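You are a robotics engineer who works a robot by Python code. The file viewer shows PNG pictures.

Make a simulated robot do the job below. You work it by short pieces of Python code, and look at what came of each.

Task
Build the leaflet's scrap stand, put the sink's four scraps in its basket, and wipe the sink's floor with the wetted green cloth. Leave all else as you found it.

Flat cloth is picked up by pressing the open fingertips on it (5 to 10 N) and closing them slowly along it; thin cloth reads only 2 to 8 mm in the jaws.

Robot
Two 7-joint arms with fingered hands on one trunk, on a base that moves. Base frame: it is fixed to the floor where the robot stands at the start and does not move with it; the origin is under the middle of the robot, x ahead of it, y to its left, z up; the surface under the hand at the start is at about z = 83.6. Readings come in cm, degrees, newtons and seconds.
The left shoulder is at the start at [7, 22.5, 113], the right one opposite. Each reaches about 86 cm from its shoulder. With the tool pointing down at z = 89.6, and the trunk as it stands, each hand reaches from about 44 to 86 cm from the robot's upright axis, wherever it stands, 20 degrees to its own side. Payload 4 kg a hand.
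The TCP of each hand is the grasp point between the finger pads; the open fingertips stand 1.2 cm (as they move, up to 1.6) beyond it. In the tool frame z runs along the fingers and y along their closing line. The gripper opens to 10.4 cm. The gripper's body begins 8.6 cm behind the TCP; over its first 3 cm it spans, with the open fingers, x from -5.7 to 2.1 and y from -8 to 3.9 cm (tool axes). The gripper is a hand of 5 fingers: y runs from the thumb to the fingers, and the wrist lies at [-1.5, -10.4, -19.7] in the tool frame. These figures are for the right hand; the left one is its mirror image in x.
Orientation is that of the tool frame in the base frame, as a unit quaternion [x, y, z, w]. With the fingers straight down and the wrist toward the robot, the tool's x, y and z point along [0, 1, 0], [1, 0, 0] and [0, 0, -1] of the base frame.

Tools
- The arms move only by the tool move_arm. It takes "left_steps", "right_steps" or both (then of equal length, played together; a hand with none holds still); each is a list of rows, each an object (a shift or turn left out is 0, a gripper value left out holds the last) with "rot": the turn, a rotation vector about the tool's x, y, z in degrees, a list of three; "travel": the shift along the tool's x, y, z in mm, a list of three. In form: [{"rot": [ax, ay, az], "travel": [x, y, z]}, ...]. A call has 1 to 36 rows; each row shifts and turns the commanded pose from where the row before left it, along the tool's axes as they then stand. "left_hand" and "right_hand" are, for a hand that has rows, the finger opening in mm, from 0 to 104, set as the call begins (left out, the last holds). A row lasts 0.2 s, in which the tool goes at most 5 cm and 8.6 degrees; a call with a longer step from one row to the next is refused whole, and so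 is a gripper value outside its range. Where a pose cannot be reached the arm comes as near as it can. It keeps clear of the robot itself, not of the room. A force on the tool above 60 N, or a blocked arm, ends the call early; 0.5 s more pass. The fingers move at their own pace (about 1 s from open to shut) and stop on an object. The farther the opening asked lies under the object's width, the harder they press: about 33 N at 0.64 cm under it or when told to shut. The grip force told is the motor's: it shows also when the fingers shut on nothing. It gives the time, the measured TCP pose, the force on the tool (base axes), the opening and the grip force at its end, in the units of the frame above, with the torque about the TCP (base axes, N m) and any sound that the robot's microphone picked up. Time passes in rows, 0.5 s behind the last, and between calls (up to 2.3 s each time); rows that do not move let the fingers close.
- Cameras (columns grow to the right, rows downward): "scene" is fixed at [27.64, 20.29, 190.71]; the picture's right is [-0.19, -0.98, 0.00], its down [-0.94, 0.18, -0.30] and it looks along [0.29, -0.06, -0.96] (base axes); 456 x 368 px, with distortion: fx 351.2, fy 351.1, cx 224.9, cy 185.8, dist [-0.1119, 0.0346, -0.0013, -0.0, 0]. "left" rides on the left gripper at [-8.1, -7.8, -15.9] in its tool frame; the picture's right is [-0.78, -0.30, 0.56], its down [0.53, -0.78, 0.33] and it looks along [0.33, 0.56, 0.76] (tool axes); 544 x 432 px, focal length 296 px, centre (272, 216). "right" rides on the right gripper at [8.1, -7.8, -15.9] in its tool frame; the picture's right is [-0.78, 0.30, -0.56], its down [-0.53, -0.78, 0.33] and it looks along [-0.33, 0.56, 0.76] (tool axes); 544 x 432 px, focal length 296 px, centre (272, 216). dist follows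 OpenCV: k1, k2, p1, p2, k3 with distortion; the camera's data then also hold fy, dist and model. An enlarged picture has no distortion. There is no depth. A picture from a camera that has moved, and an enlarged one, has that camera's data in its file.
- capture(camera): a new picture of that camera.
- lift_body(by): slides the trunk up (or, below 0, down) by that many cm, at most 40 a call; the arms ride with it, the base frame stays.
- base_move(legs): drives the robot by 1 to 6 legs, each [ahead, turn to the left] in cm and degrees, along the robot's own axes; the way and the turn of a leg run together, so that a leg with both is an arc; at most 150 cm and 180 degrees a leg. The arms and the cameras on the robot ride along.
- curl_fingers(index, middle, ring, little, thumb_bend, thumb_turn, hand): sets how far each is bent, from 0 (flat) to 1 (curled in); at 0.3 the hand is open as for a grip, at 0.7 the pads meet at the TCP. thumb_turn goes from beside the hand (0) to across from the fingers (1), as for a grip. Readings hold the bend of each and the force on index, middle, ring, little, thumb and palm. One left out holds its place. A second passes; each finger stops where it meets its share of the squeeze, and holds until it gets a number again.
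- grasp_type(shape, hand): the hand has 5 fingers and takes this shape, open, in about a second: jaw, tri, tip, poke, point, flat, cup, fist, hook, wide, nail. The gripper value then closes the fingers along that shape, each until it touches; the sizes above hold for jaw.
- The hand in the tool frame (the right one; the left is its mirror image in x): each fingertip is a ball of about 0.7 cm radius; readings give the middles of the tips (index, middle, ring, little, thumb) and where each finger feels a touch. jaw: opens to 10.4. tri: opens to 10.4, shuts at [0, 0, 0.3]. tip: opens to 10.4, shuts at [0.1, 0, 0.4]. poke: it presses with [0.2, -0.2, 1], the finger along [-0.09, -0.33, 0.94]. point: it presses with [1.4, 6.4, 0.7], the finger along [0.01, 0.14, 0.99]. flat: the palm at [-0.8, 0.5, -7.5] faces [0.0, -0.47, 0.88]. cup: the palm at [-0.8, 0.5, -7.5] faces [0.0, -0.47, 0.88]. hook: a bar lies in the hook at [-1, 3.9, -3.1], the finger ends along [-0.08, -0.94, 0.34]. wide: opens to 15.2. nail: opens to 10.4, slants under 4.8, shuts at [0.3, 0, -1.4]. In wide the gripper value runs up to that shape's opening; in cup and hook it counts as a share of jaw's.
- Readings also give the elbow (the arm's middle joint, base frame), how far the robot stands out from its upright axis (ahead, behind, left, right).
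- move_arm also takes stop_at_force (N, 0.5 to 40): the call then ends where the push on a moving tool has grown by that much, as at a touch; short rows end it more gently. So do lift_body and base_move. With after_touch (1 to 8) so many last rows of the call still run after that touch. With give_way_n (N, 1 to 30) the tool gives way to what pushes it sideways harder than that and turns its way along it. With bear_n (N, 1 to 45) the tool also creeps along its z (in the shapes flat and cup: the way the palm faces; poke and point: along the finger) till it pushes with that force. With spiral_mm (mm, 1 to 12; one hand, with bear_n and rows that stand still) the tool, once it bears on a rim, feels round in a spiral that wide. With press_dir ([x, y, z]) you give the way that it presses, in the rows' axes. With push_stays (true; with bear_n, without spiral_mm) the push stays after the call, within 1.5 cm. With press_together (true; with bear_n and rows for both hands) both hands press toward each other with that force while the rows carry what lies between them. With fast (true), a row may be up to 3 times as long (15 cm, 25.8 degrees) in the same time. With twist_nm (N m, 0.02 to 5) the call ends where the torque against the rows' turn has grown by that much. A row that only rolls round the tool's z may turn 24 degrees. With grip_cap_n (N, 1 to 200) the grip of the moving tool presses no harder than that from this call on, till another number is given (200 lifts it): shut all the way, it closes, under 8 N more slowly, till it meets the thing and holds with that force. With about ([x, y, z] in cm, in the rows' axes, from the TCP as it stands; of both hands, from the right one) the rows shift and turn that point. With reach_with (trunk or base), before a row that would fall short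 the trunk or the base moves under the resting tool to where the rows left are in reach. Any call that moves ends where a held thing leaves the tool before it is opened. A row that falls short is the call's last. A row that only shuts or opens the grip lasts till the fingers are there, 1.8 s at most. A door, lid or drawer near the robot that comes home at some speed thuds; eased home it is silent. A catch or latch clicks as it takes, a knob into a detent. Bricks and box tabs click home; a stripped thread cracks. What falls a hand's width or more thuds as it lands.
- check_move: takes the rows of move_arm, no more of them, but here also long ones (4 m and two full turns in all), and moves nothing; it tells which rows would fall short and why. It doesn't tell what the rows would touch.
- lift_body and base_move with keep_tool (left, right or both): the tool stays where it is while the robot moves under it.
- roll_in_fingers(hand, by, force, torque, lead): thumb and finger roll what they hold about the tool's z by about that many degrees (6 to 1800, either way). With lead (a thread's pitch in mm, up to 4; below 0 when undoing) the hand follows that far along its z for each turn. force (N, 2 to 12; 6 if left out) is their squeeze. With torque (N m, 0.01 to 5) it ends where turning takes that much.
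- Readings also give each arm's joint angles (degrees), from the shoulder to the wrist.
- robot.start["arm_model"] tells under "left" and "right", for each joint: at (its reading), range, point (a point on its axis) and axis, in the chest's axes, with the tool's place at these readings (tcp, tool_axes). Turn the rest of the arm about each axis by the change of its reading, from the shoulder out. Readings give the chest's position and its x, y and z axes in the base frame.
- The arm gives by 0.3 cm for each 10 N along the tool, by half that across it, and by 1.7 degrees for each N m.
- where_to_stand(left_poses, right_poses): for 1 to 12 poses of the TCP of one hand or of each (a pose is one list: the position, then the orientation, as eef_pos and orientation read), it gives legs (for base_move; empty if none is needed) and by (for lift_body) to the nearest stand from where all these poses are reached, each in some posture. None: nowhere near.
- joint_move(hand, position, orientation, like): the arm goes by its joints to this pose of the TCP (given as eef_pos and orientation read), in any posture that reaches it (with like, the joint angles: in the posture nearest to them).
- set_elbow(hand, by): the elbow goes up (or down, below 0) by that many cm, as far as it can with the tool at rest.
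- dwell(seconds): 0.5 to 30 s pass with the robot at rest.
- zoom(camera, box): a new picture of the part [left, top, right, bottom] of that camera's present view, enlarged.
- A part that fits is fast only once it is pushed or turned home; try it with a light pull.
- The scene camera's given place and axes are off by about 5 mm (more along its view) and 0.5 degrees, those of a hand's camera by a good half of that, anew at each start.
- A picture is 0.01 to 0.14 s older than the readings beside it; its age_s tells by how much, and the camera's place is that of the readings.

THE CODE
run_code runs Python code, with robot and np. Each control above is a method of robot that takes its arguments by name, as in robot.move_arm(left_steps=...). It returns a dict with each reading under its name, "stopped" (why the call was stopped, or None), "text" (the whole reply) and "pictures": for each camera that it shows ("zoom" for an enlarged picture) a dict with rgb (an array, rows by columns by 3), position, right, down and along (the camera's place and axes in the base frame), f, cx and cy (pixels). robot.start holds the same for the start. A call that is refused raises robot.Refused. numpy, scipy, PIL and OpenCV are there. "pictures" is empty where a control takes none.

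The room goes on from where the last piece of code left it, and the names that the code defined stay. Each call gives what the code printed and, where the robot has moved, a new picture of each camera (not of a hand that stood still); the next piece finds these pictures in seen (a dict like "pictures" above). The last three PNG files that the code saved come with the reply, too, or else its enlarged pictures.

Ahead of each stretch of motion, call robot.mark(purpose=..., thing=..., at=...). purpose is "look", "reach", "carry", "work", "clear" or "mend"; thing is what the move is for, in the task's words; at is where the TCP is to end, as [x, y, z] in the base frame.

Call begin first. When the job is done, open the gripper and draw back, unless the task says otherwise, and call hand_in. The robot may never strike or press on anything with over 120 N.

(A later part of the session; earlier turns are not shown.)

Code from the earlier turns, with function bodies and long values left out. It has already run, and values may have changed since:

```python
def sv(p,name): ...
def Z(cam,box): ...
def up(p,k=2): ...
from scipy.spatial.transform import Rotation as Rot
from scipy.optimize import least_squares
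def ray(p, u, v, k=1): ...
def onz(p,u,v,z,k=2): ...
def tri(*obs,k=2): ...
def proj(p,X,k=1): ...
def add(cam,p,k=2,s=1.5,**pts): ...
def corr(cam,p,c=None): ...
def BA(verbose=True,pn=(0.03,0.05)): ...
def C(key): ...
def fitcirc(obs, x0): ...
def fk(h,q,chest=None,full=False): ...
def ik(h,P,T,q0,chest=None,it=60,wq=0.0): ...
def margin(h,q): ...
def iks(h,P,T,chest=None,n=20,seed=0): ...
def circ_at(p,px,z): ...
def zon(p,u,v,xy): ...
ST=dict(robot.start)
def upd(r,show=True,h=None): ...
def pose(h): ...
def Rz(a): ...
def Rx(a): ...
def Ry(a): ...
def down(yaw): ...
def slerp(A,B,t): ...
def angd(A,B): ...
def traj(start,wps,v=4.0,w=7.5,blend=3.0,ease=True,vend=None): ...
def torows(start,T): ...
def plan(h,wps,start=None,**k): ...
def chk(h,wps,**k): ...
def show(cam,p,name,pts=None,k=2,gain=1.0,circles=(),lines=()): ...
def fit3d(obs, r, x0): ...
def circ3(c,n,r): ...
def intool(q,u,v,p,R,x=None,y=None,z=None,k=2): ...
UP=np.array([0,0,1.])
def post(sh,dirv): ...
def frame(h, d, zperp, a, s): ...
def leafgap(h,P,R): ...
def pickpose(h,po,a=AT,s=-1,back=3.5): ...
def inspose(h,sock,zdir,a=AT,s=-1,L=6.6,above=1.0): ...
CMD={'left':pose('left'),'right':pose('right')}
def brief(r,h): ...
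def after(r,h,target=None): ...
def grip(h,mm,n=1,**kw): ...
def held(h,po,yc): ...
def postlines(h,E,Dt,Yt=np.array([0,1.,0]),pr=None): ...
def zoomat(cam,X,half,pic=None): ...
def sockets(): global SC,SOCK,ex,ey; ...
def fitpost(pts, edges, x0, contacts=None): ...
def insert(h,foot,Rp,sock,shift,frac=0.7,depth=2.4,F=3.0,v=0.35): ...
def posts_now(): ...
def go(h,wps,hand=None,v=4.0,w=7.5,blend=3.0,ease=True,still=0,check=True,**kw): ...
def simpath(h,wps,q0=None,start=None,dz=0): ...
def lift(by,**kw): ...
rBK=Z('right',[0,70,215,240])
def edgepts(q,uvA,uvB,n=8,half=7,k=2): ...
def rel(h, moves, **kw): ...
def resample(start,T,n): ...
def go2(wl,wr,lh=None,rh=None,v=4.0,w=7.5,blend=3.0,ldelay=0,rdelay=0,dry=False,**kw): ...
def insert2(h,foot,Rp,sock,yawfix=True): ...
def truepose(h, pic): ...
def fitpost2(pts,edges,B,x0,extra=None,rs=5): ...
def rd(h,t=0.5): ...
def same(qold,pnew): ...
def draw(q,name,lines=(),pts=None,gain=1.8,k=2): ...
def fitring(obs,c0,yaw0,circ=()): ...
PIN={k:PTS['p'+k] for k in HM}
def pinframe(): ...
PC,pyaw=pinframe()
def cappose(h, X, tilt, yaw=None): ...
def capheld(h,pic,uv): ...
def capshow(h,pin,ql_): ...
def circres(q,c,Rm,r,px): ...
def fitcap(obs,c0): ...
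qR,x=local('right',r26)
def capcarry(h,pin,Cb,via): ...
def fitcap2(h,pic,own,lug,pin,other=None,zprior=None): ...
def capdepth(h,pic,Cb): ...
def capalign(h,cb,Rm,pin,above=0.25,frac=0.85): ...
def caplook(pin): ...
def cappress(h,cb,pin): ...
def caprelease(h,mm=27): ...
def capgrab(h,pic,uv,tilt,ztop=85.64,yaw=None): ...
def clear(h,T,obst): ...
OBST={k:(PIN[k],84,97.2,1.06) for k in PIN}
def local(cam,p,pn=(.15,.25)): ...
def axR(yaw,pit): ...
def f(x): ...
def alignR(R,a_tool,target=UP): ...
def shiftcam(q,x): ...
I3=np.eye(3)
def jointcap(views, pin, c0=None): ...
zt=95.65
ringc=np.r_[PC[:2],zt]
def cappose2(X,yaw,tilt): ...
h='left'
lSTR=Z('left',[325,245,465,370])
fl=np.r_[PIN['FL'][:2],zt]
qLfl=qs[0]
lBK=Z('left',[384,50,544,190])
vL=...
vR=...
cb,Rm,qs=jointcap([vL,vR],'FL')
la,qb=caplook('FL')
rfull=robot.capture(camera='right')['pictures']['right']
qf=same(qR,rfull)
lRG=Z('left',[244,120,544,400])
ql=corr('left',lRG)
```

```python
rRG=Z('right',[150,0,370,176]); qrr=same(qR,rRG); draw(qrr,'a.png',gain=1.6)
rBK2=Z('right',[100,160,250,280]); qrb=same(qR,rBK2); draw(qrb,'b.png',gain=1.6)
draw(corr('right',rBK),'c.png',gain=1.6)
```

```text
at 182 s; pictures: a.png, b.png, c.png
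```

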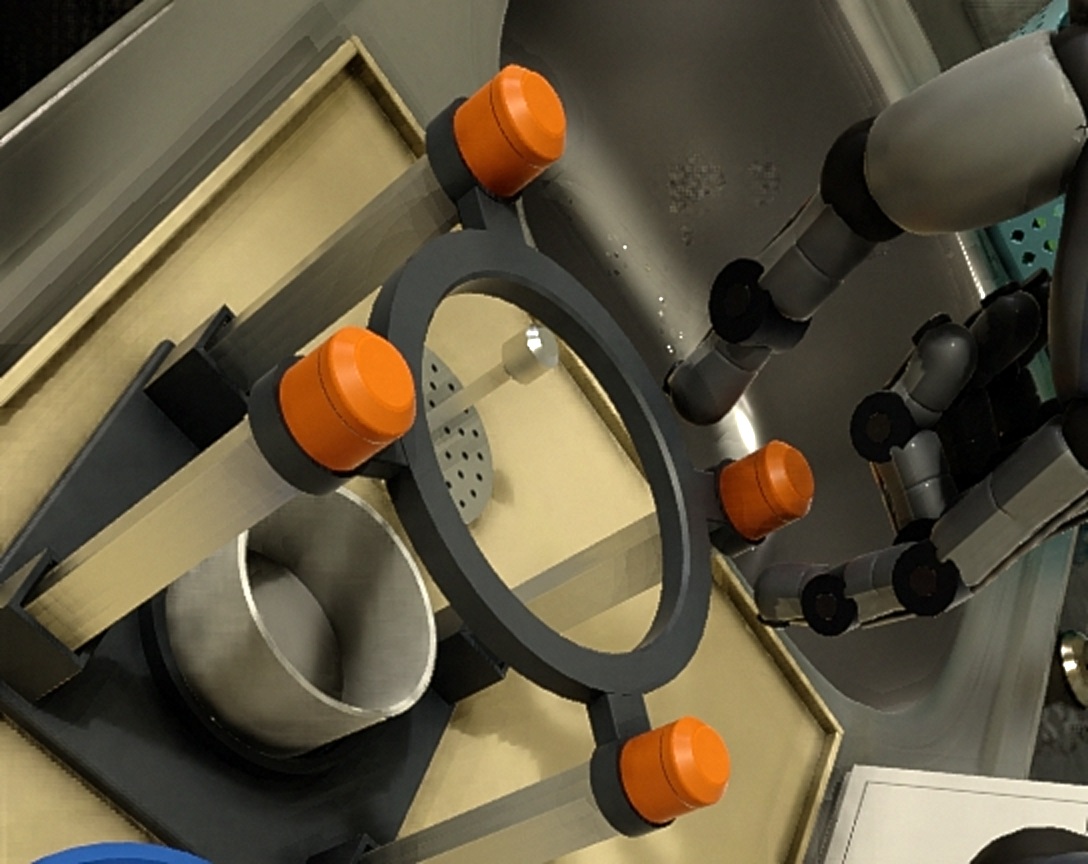

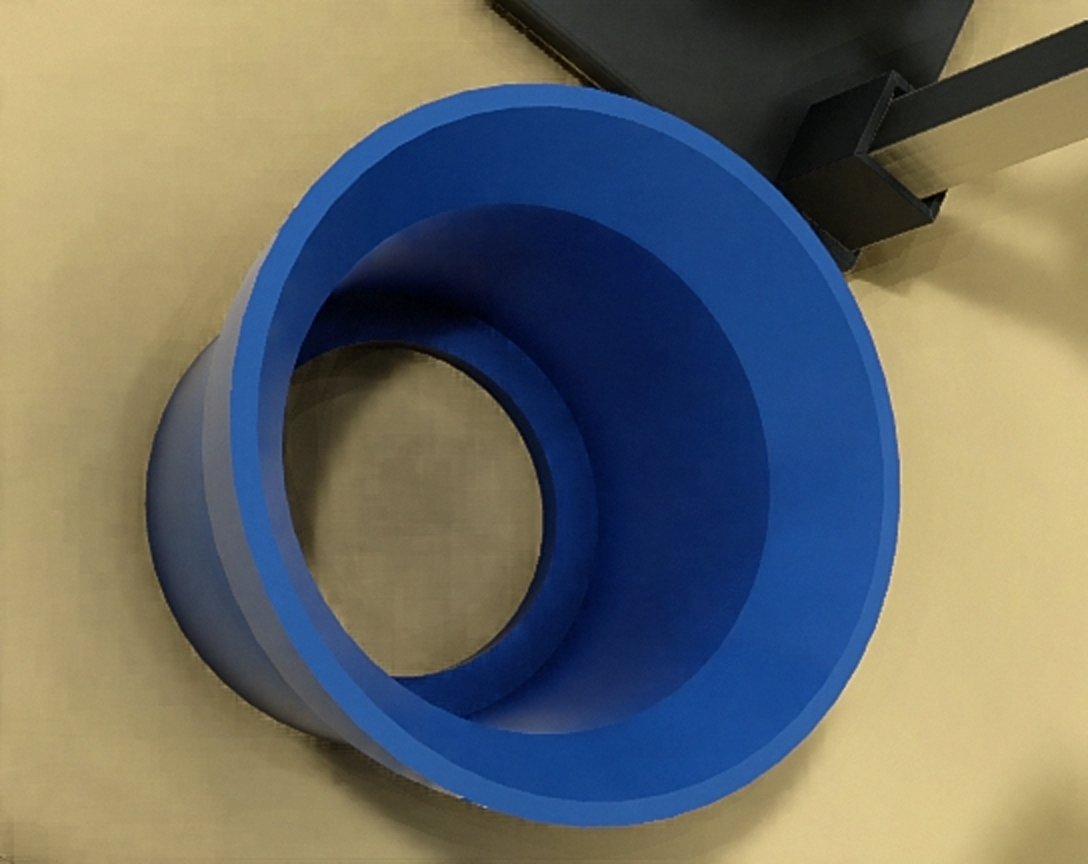

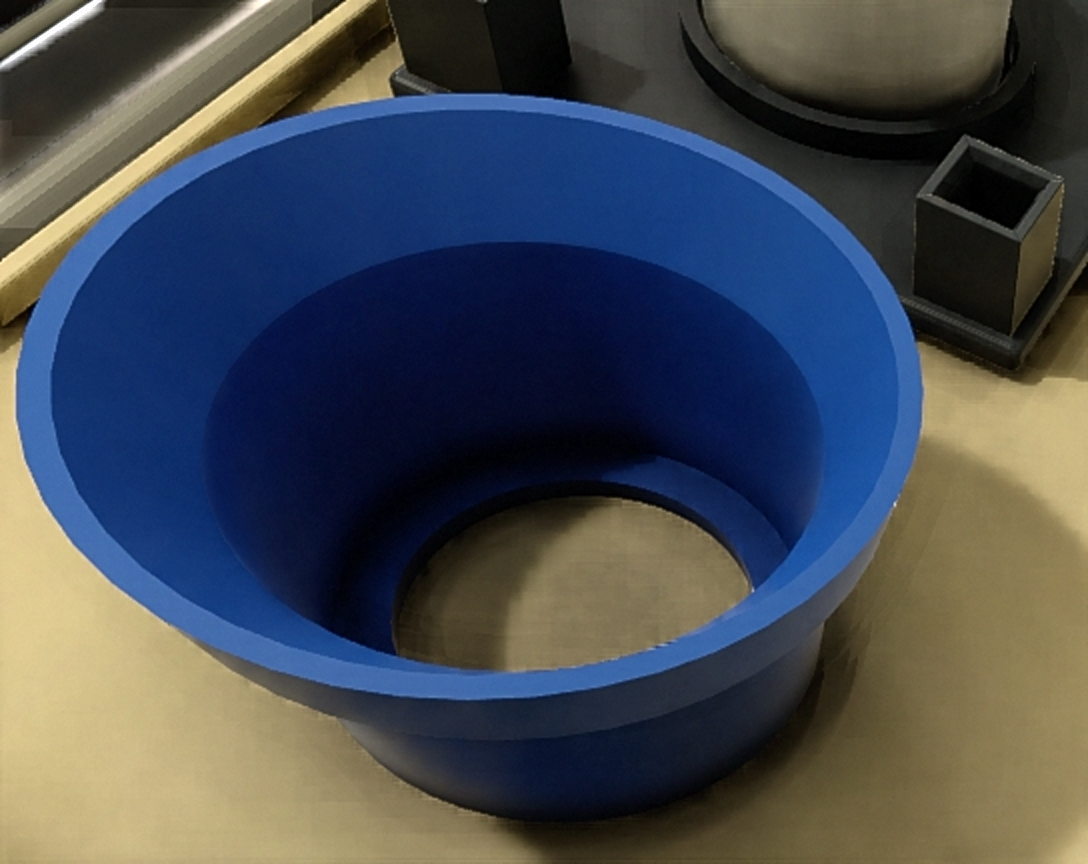

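```python
# stand
PIN0={k:v.copy() for k,v in PIN.items()}; PC0=PC.copy()
capL={'FL':(220,437),'FR':(433,55),'NR':(945,130),'NL':(660,715)}; capR={'NL':(541,108),'NR':(382,378),'FR':(710,757),'FL':(797,476)}
def f(x):
    c=PC0[:2]+x[:2]; Rr=Rz(x[2])[:2,:2]; r=[]
    for q,cp,ring in((shiftcam(ql,x[3:9]),capL,[(327,400),(420,200),(620,126),(800,212),(850,380),(560,617),(400,545)]),(shiftcam(qrr,x[9:15]),capR,[(460,230),(540,253),(640,355),(700,490),(690,655)])):
        for k,uv in cp.items(): r+=list((proj(q,np.r_[c+Rr@(PIN0[k][:2]-PC0[:2]),97.2],2)[0]-uv)/3)
        r+=[e/3 for e in circres(q,np.r_[c,zt],I3,4.75,ring)]
    return r+list(x[3:9]/np.array([.2]*3+[.3]*3))+list(x[9:]/np.array([.05]*3+[.1]*3))
s=least_squares(f,np.zeros(15)+1e-3,jac='3-point'); print(s.x,np.round(s.fun,1))
PC=np.r_[PC0[:2]+s.x[:2],PC0[2]]
for k in PIN: PIN[k]=np.r_[PC[:2]+Rz(s.x[2])[:2,:2]@(PIN0[k][:2]-PC0[:2]),96.45]
syaw=pyaw+s.x[2]; print(PC,PIN,syaw); ringc=np.r_[PC[:2],zt]
for k in PIN: OBST[k]=(PIN[k],84,97.2,1.06)
OBST['ring']=(PC,94.9,95.7,4.75)
# basket
V=[(same(qLfl,lBK),(.08,.15),{'ro':[(202,465),(300,255),(520,118),(760,76),(990,160),(1056,310),(970,510),(760,660),(520,704),(300,640)],'ri':[(223,460),(530,133),(760,96),(1023,310),(930,520),(560,682),(300,612)],'ki':[(312,490),(430,305),(680,225),(900,340),(912,420)],'ko':[(560,733),(760,690),(420,715)],'bo':[(560,793),(450,765),(760,745),(850,660)],'ho':[(425,610),(470,512),(630,449),(760,480)]}),
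 (qrb,(.05,.1),{'ro':[(231,420),(290,215),(530,84),(770,180),(899,480),(830,710),(600,826),(370,735),(265,580)],'ri':[(258,420),(530,106),(883,480),(600,801),(380,715)],'ki':[(500,204),(680,280),(769,480),(700,665),(550,735),(290,380)],'ko':[(201,440),(240,600),(340,745)],'bo':[(146,490),(190,635),(290,725),(185,375)],'ho':[(390,340),(510,400),(554,520),(515,635)],'lo':[(520,350),(597,520),(540,672)]}),
 (corr('right',rBK),(.2,.3),{'ro':[(17,390),(120,200),(470,94),(800,185),(921,400),(820,590),(480,699),(170,625)],'ri':[(51,385),(470,110),(897,400),(480,672)],'ki':[(205,450),(300,300),(530,242),(760,320),(822,440)],'ko':[(500,740),(700,705),(330,715)],'bo':[(570,822),(420,785),(760,752)],'ho':[(570,481),(440,527),(720,520)]})]
def f(x):
    c=x[:2]; D={'ro':(x[2],x[3]),'ri':(x[2],x[4]),'ki':(x[5],x[6]),'ko':(x[7],x[8]),'bo':(84.1,x[9]),'ho':(x[10],x[11]),'lo':(x[10],x[12])}; r=[]
    for i,(q0,pr,ob) in enumerate(V):
        xc=x[13+6*i:19+6*i]; q=shiftcam(q0,xc)
        for k,px in ob.items(): r+=[e/3 for e in circres(q,np.r_[c,D[k][0]],I3,D[k][1],px)]
        r+=list(xc/np.array([pr[0]]*3+[pr[1]]*3))
    f.D=D; return r
s=least_squares(f,np.r_[45.4,-24.8,89.65,4.76,4.45,87.8,3.5,87.8,3.8,3.6,84.4,2.6,3.3,np.zeros(18)+1e-3],jac='3-point'); f(s.x); print(s.x[:2],{k:np.round(v,2) for k,v in f.D.items()},s.x[13:],np.round(s.fun,1))
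BKC=s.x[:2].copy(); BKD=dict(f.D)
draw(shiftcam(V[2][0],s.x[25:31]),'a.png',lines=[circ3(np.r_[BKC,z],UP,rr) for z,rr in BKD.values()])
```

```text
[ 0.39 -0.36  3.85 -0.12 -0.09 -0.07  0.19  0.02 -0.23  0.   -0.   -0.   -0.01 -0.03 -0.01] [ 0.6  1.  -0.8  0.7 -0.8  1.4 -0.5  0.7 -0.8  0.8  1.3  2.3  0.3 -1.7  1.2 -0.1 -0.7  0.7 -0.9 -0.1  0.2 -0.5 -0.3 -0.4 -0.3 -0.8 -0.6  1.3 -0.6
 -0.5 -0.3  0.6  0.1 -0.8  0.  -0.1 -0.1 -0.1 -0.3 -0.1]
[ 46.65 -11.35  96.45] {'FL': array([51.94, -7.54, 96.45]), 'FR': array([ 50.46, -16.63,  96.45]), 'NR': array([ 41.36, -15.14,  96.45]), 'NL': array([42.84, -6.07, 96.45])} -9.246842984520118
[ 45.46 -24.76] {'ro': array([89.71,  4.7 ]), 'ri': array([89.71,  4.4 ]), 'ki': array([88.31,  3.47]), 'ko': array([88.4 ,  4.47]), 'bo': array([84.1 ,  3.32]), 'ho': array([84.41,  2.47]), 'lo': array([84.41,  3.16])} [ 0.02 -0.02  0.02 -0.04  0.11 -0.01  0.01 -0.01 -0.01  0.02  0.    0.01  0.04 -0.09 -0.1   0.09 -0.13  0.11] [-0.2 -0.7  0.2 -0.4 -0.   0.5  0.4 -1.4 -0.1  1.  -0.5  0.7 -0.4  0.2 -1.  -0.2  0.8 -0.1 -0.5 -0.3  0.5 -0.2  0.  -0.8  0.9 -0.1 -0.7 -0.2  0.2
  0.6 -1.2  0.3 -0.   0.2 -0.2  0.3 -0.3  0.7 -0.1  0.  -0.3  0.1 -1.   0.3 -0.1  0.4  0.1  0.8 -0.1 -0.3  0.1  0.4 -1.6 -0.2  0.2 -0.2  0.9 -0.4
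 -0.6  0.2  1.6 -1.7 -0.2  1.4  0.4 -0.   0.8  0.5  0.7 -0.9  0.2  0.  -0.2  0.1 -0.2 -0.1  0.2  0.   0.1  0.3 -0.7  0.5 -0.6  0.8 -0.5 -0.1 -0.4
 -0.   0.7  0.7  0.9  0.3 -0.6  0.3 -0.4  0.8  0.2 -1.2  0.6 -0.7  0.3 -0.6  0.5 -0.2 -1.2  0.2 -0.4 -0.5  0.3 -0.4  0.4]
at 182 s; pictures: a.png
```

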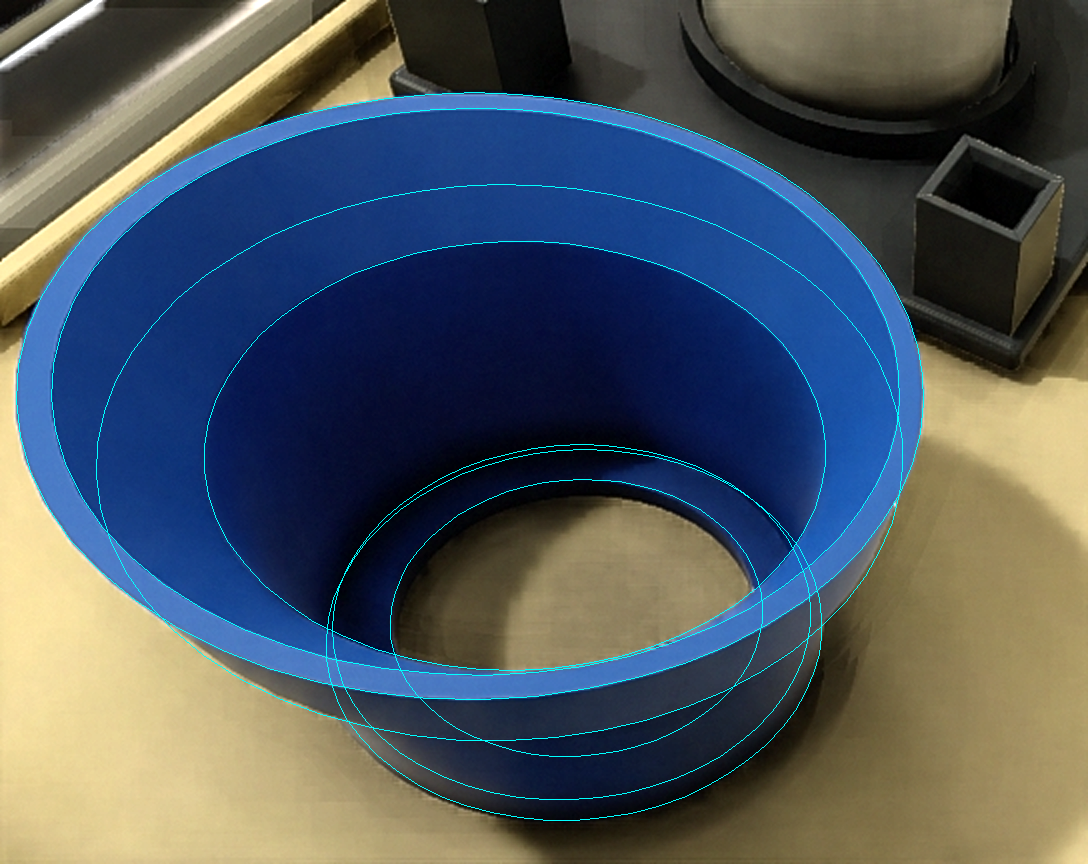

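```python
q0=corr('left',lSTR)
ob={'d':[(158,380),(250,165),(500,64),(760,175),(878,450),(790,685),(550,783),(290,670)],'kt':[(223,322),(284,261),(344,325),(285,387)],'ks':[(204,320),(290,233),(385,330),(295,421)],'kl':[(429,350),(400,415),(350,437)]}
def f(x):
    c=x[:2]; D={'d':(84.4,x[2]),'kt':(x[3],x[4]),'ks':(x[5],x[6]),'kl':(x[7],x[6])}; q=shiftcam(q0,x[8:]); r=[]
    for k,px in ob.items(): r+=[e/2 for e in circres(q,np.r_[c,D[k][0]],I3,D[k][1],px)]
    r+=list((proj(qrr,np.r_[c,x[3]],2)[0]-(546,346))/4); f.D=D
    return r+list(x[8:]/np.array([.2]*3+[.3]*3))
s=least_squares(f,np.r_[49.58,-.06,3,89.6,.45,89.3,.65,88.6,np.zeros(6)+1e-3],jac='3-point'); f(s.x); print(s.x[:2],{k:np.round(v,2) for k,v in f.D.items()},s.x[8:],np.round(s.fun,1))
STC=s.x[:2].copy(); STD=dict(f.D)
pr,Rr=pose('right'); pl,Rl=pose('left')
for yaw in (-10,80):
    Rb=down(yaw); Pb=np.r_[BKC,89.71-0.55+0.3]-Rb@np.array([-.12,0,0]); Pe=Pb+np.r_[PC[:2]-BKC,7.3]
    print(yaw); Q=simpath('right',[(Pb+[0,0,5],Rb),(Pb,Rb)]); Q=simpath('right',[(Pb+[0,0,14.5],Rb),(Pe+[0,0,7.2],Rb),(Pe,Rb)],q0=Q[-1],start=(Pb,Rb))
    print(leafgap('right',Pb,Rb))
```

```text
[49.72 -0.08] {'d': array([84.4 ,  2.94]), 'kt': array([89.56,  0.41]), 'ks': array([89.38,  0.62]), 'kl': array([88.36,  0.62])} [-0.05 -0.05  0.03 -0.22 -0.09  0.21] [-1.4  0.3 -0.2 -0.5  1.3 -0.9 -1.1  2.6 -0.1  0.3  0.1 -0.3  0.2 -0.3 -0.   0.5  0.1  0.2 -0.7 -0.3 -0.2 -0.2 -0.3  0.2 -0.7 -0.3  0.7]
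-10
min [ 47.  64. -63. 117.  33. -86. -48.] max [ 58.  81. -54. 135. 102. -52.  75.] end [ 47.  64. -63. 132.  33. -82.  75.] maxerr 0.0
min [  49.   35.  -68.  128.   35. -113.   71.] max [ 72.  64. -53. 135.  55. -84.  85.] end [  65.   36.  -68.  128.   39. -108.   85.] maxerr 0.01
{'wrist': 34.4, 'cam': 32.4, 'palm7': 22.1, 'palm5': 19.2, 'palm12': 28.6}
80
min [ 52.  67. -61. 107. 103. -66. -51.] max [ 58.  78. -54. 115. 105. -61. -48.] end [ 52.  67. -61. 107. 103. -62. -51.] maxerr 0.01
min [ 53.  49. -63. 108.  92. -78. -50.] max [ 72.  68. -54. 112. 109. -63. -21.] end [ 65.  49. -63. 112.  92. -68. -24.] maxerr 0.01
{'wrist': 23.8, 'cam': 31.9, 'palm7': 18.5, 'palm5': 17.6, 'palm12': 21.3}
at 182 s; pictures: none, as the robot has not moved
```

```python
Rb=down(80); Pb=np.r_[BKC,89.71-0.55+0.3]-Rb@np.array([-.12,0,0])
robot.mark(purpose='reach',thing='basket',at=list(Pb))
r=robot.grasp_type(shape='tri',hand='right'); upd(r,False); print(ST['right_fingertips'],ST['right_width'])
CMD['left']=pose('left'); CMD['right']=pose('right'); pl,Rl=pose('left'); Rs=down(-40)
r=go2([(pl+[0,0,3],Rl),(np.array([51,0,100.]),Rs),(np.array([50.5,4.5,97.]),Rs)],[(Pb+[0,-.8,8],Rb),(Pb+[0,0,2.4],Rb)],rh=104,v=2.0,blend=2)
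ra=Z('right',[130,130,380,330]); show('right',ra,'a.png',{},gain=1.6,lines=[circ3(np.r_[BKC,89.71],UP,4.7)]); print(ST['right_fingertips'])
```

```text
[[0.78, 5.85, 0.22], [-0.89, 5.31, 0.46], [-2.48, -0.71, -5.48], [-3.54, -0.86, -6.26], [-0.01, -5.89, 0.09]] 9.83
t=185.8 left pos=[50.24, 4.46, 97.08] F=[0.3, 0.3, 0.0] T=[0.01, 0.0, 0.01] w=2.98 gf=0.1 ff=[0.1, 0.0, 0.0, 0.0, 0.0, 0.0] q=[67.5, 36.4, -67.3, 115.4, 56.9, -74.1, 33.7] elbow=[32.91, 40.55, 108.99] chest=[0.02, -0.01, 118.67]
  err [-0.26 -0.04  0.08] 0.27
t=185.8 right pos=[45.3, -24.6, 91.99] F=[0.0, 0.2, -0.1] T=[0.0, -0.01, 0.0] w=10.15 gf=0.0 ff=[0.0, 0.0, 0.0, 0.0, 0.0, 0.0] q=[53.7, 67.6, -58.4, 108.7, 103.5, -65.5, -48.3] elbow=[19.05, -52.42, 111.21] chest=[0.02, -0.01, 118.67]
  err [-0.04  0.14  0.13] 0.16
[[0.87, 5.87, 0.18], [-0.86, 5.93, 0.4], [-2.48, -0.71, -5.48], [-3.54, -0.86, -6.26], [-0.05, -5.96, 0.18]]
at 186 s; pictures: scene, right, left, a.png
```

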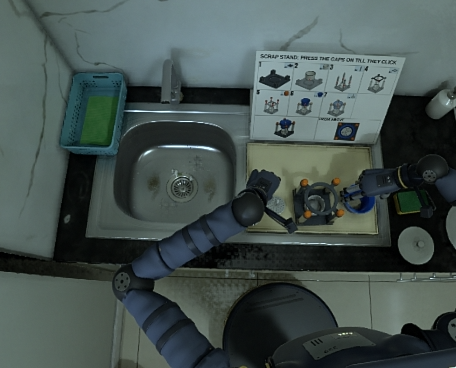

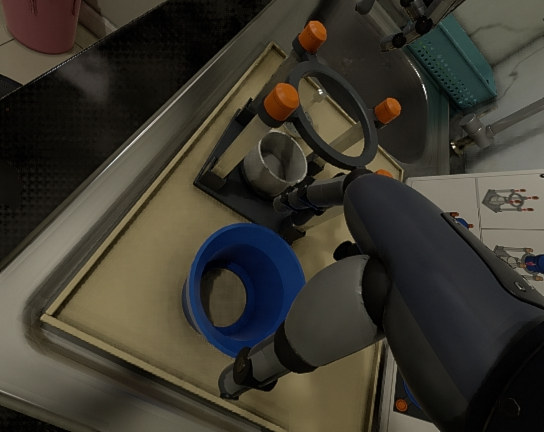

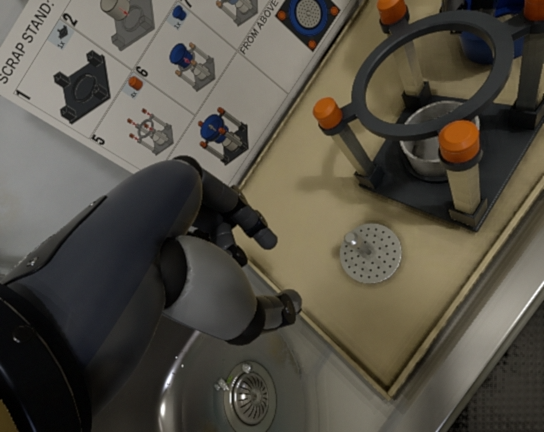

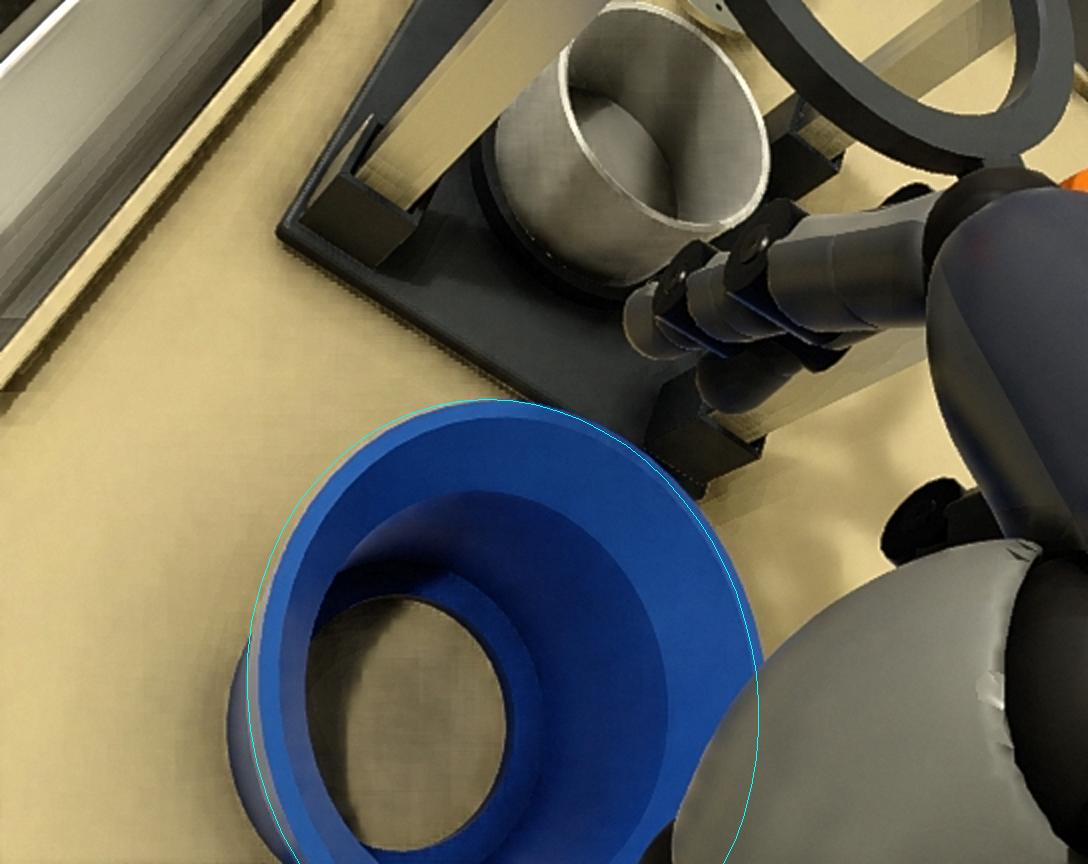

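```python
def fitbk(q,ob,c0,tilt=False):
    def f(x):
        Rm=Rot.from_rotvec(np.radians([x[3],x[4],0])).as_matrix(); r=[]
        for k,px in ob.items(): r+=[e/3 for e in circres(q,x[:3]+(BKD[k][0]-89.71)*Rm[:,2],Rm,BKD[k][1],px)]
        return r+list(x[3:]/(8 if tilt else .3))
    s=least_squares(f,np.r_[c0,.01,.01],jac='3-point'); print('rim centre',s.x,np.round(s.fun,1)); return s.x[:3],Rot.from_rotvec(np.radians([s.x[3],s.x[4],0])).as_matrix()
c,_=fitbk(corr('right',ra),{'ro':[(258,670),(320,500),(500,400),(680,478),(760,645),(305,845)],'ri':[(279,670),(510,417),(325,840)],'ki':[(480,491),(620,560),(667,700),(620,845)],'ho':[(395,594),(480,635),(513,730)],'bo':[(227,730),(260,835)]},np.r_[BKC,89.71])
p,R=pose('right'); print('in tool',R.T@(c-p))
Pb=np.r_[c[:2],c[2]-0.55+0.3]; CMD['right']=pose('right')
r=go('right',[(Pb+[0,0,1.3],Rb),(Pb,Rb)],v=0.8,blend=.4,stop_at_force=2.5)
ra=Z('right',[130,150,400,366]); show('right',ra,'a.png',{},gain=1.6,lines=[circ3(c,UP,4.7)])
```

```text
rim centre [ 45.63 -24.74  89.8   -0.12   0.15] [-0.9  1.6  0.  -1.7  0.3  0.8 -0.7  0.2  0.2  0.2 -1.3  0.1  0.8  0.9  1.1  0.7 -0.4 -0.2 -0.4  0.5]
in tool [-0.35 -0.07  2.19]
t=187.4 right pos=[45.53, -24.83, 89.71] F=[-0.8, 0.1, 0.5] T=[0.02, 0.0, -0.03] w=10.15 gf=0.1 ff=[0.0, 0.0, 0.0, 0.0, 0.0, 0.0] q=[51.4, 66.6, -59.2, 106.8, 102.4, -63.5, -50.6] elbow=[18.89, -52.07, 110.45] chest=[0.02, -0.01, 118.67]
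  err [-0.1  -0.09  0.16] 0.12 rows 5
at 187 s; pictures: scene, right, a.png
```

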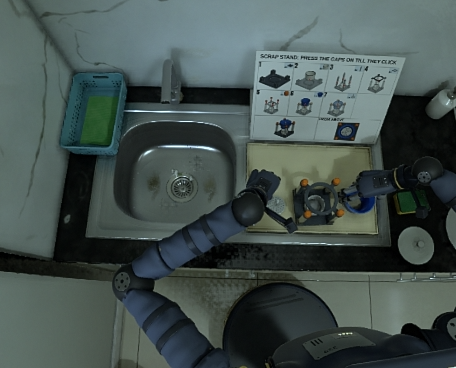

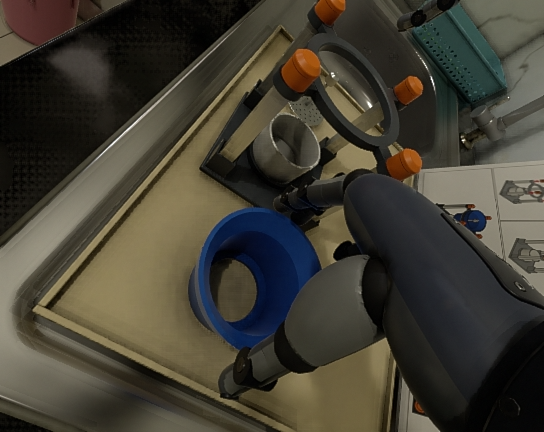

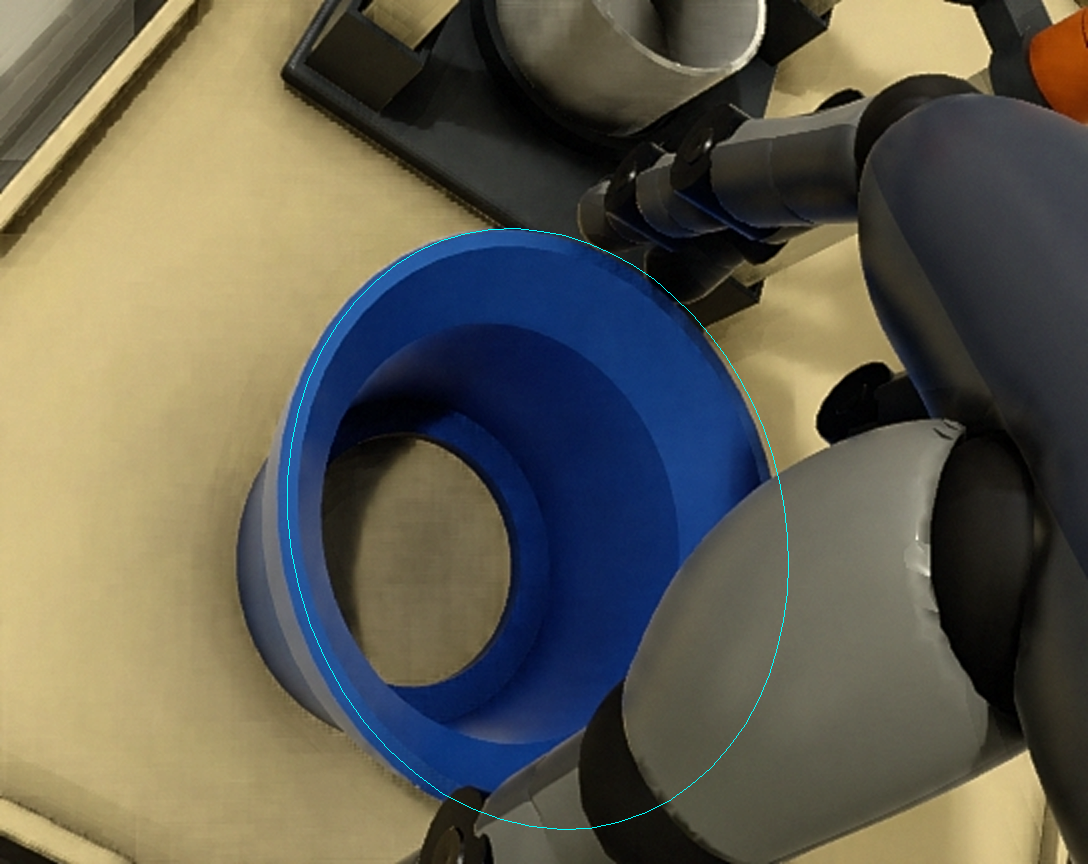

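```python
c,_=fitbk(corr('right',ra),{'ro':[(277,495),(330,325),(500,229),(690,320),(770,475),(330,680),(430,793)],'ri':[(298,495),(510,246),(352,675)],'ki':[(490,323),(630,400),(679,540),(520,744)],'ho':[(400,431),(485,475),(520,570)],'bo':[(237,565),(280,680)]},np.r_[BKC,89.71])
p,R=pose('right'); print('in tool',R.T@(c-p), CMD['right'][0])
```

```text
rim centre [ 45.54 -24.78  89.75  -0.19   0.11] [-0.6  0.2 -0.2  0.   0.4  0.9 -0.3 -0.5 -0.   0.8 -0.2 -0.6 -0.2 -0.7  0.3  1.2  0.2 -0.3  0.5 -0.6  0.4]
in tool [ 0.    0.05 -0.04] [ 45.59 -24.77  89.61]
at 187 s; pictures: none, as the robot has not moved
```

```python
r=rel('right',[[0,0,-.3]]+[[0,0,0]]*4,right_hand=88,grip_cap_n=7)
print(ST['right_touch'],ST['right_fingertips'])
ra=Z('right',[130,150,400,366]); show('right',ra,'a.png',{},gain=1.6,lines=[circ3(c,UP,4.7)])
```

```text
t=188.9 right pos=[45.72, -24.85, 89.44] F=[-0.11, -0.03, 0.2] T=[-0.04, 0.02, 0.01] w=8.92 gf=4.1 ff=[2.8, 0.1, 0.1, 0.0, 2.7, 0.1] q=[51.1, 66.5, -59.3, 106.6, 102.2, -63.2, -50.8] elbow=[19.13, -52.0, 110.31] chest=[0.01, 0.0, 118.67]
  tips [[0.76, 5.14, 0.47], [-0.91, 5.11, 0.37], [-2.53, -0.68, -6.24], [-3.68, -0.7, -6.78], [0.02, -5.25, 0.3]] touch [[0.82, 4.77, -0.4], None, None, None, [-0.01, -4.62, -0.38]]
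[[0.82, 4.77, -0.4], None, None, None, [-0.01, -4.62, -0.38]] [[0.76, 5.14, 0.47], [-0.91, 5.11, 0.37], [-2.53, -0.68, -6.24], [-3.68, -0.7, -6.78], [0.02, -5.25, 0.3]]
at 189 s; pictures: scene, right, a.png
```

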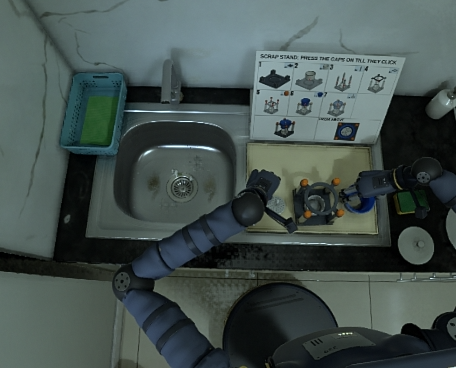

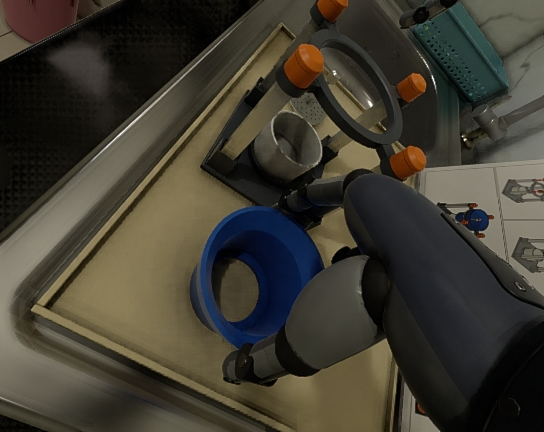

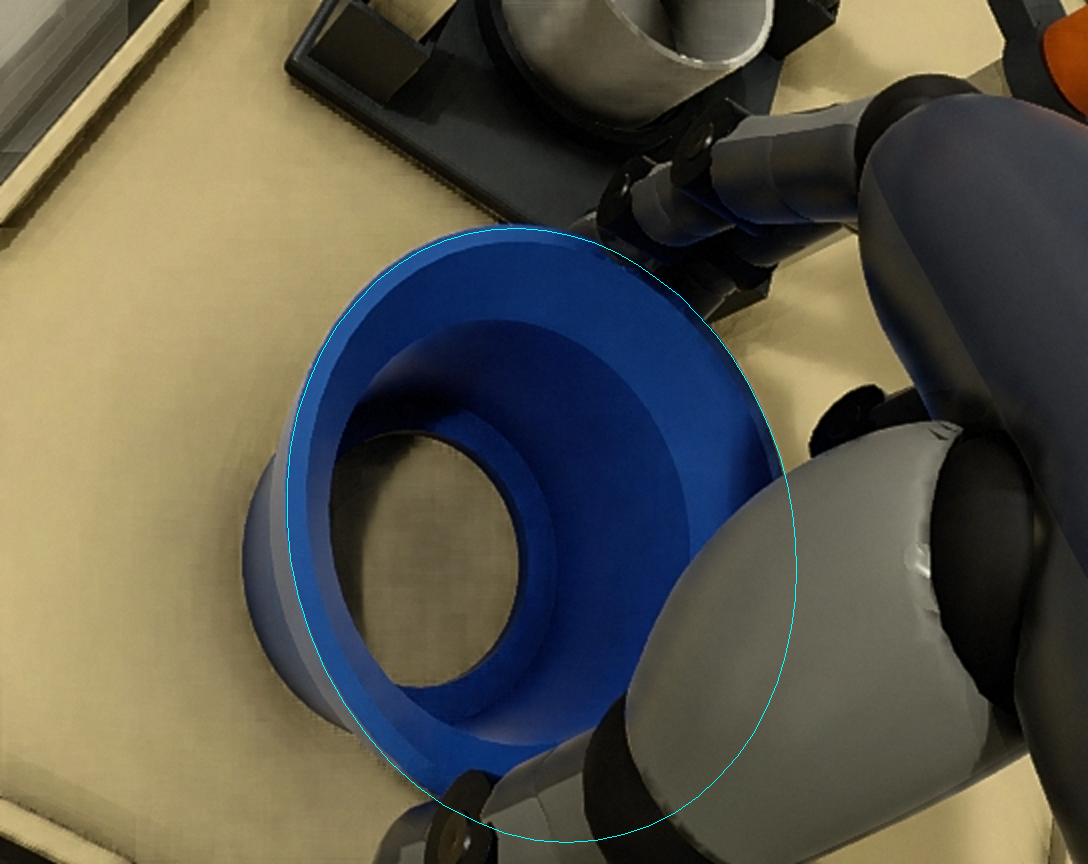

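```python
r=grip('right',84,n=3,grip_cap_n=8)
print(ST['right_touch'],ST['right_fingertips'])
ra=Z('right',[130,150,400,366]); show('right',ra,'a.png',{},gain=1.6,lines=[circ3(c,UP,4.7)])
```

```text
t=190.0 right pos=[45.72, -24.86, 89.41] F=[-0.14, 0.06, -0.21] T=[0.01, -0.01, -0.03] w=8.51 gf=2.3 ff=[3.3, 0.4, 0.0, 0.0, 3.6, 0.1] q=[51.1, 66.5, -59.3, 106.6, 102.2, -63.2, -50.8] elbow=[19.13, -52.0, 110.31] chest=[0.02, 0.0, 118.67]
  tips [[0.93, 5.1, 0.36], [-0.91, 5.11, 0.37], [-2.54, -0.51, -6.4], [-3.69, -0.65, -6.87], [0.1, -5.23, 0.39]] touch [[0.78, 4.75, -0.38], [-0.84, 4.47, 0.25], None, None, [0.0, -4.64, -0.5]]
[[0.78, 4.75, -0.38], [-0.84, 4.47, 0.25], None, None, [0.0, -4.64, -0.5]] [[0.93, 5.1, 0.36], [-0.91, 5.11, 0.37], [-2.54, -0.51, -6.4], [-3.69, -0.65, -6.87], [0.1, -5.23, 0.39]]
at 190 s; pictures: scene, right, a.png
```

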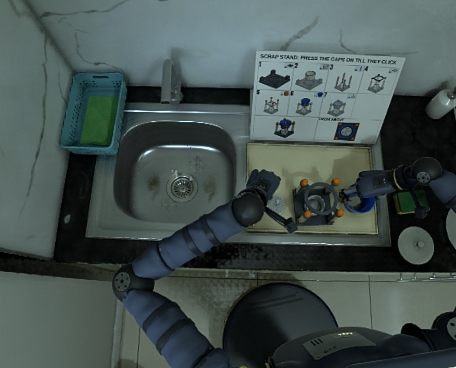

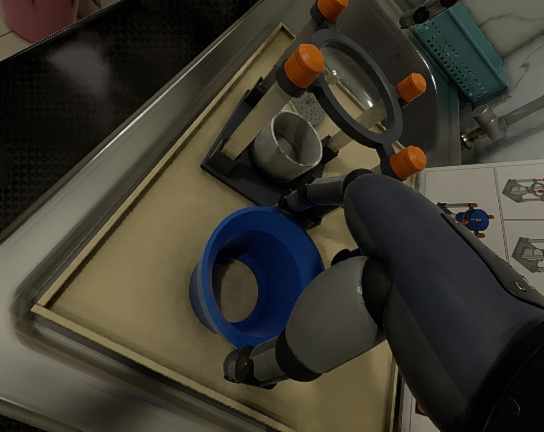

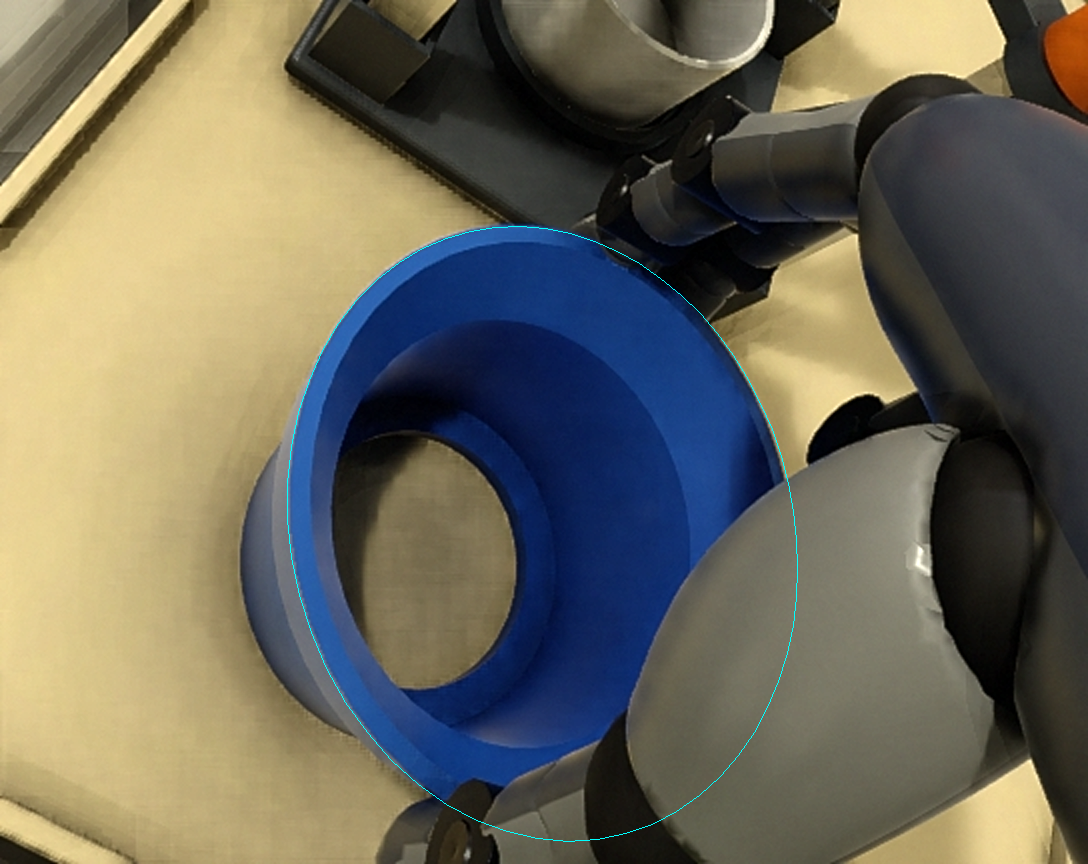

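```python
p,R=pose('right'); CMD['right']=(p,R); Cb=np.array([-.08,0.0,-.33])
Pe=np.r_[PC[:2],97.0]-R@Cb; print(Pe)
robot.mark(purpose='carry',thing='basket',at=list(Pe))
r=go('right',[(p+[0,0,2],R),(p+[0,0.5,15.5],R),(Pe+[0,-.5,8.0],R),(Pe+[0,0,5.4],R)],v=2.6,blend=2.5)
print(ST['right_touch'])
ra=Z('right',[130,150,400,366]); show('right',ra,'a.png',{},gain=1.6,lines=[circ3(ringc,UP,4.75)])
la=Z('left',[310,0,544,187]); show('left',la,'b.png',{},gain=1.6,lines=[circ3(ringc,UP,4.75)])
```

```text
[ 46.57 -11.33  96.67]
t=193.1 right pos=[46.28, -11.39, 101.94] F=[0.2, -0.8, -0.1] T=[-0.01, 0.03, -0.01] w=8.68 gf=7.7 ff=[6.4, 1.8, 0.0, 0.1, 7.9, 0.0] q=[70.2, 48.5, -59.6, 112.1, 96.4, -73.9, -20.8] elbow=[28.94, -46.22, 112.04] chest=[-0.05, 0.05, 118.84]
  tips [[0.76, 5.13, 0.46], [-0.88, 4.92, 0.4], [-2.5, -0.46, -6.48], [-3.71, -0.47, -7.02], [0.1, -5.23, 0.39]] touch [[0.74, 4.57, -0.38], [-0.74, 4.48, 0.32], None, None, [0.02, -4.6, -0.39]]
  err [-0.29 -0.06 -0.13] 0.36 rows 13
[[0.74, 4.57, -0.38], [-0.74, 4.48, 0.32], None, None, [0.02, -4.6, -0.39]]
at 193 s; pictures: scene, right, a.png, b.png
```

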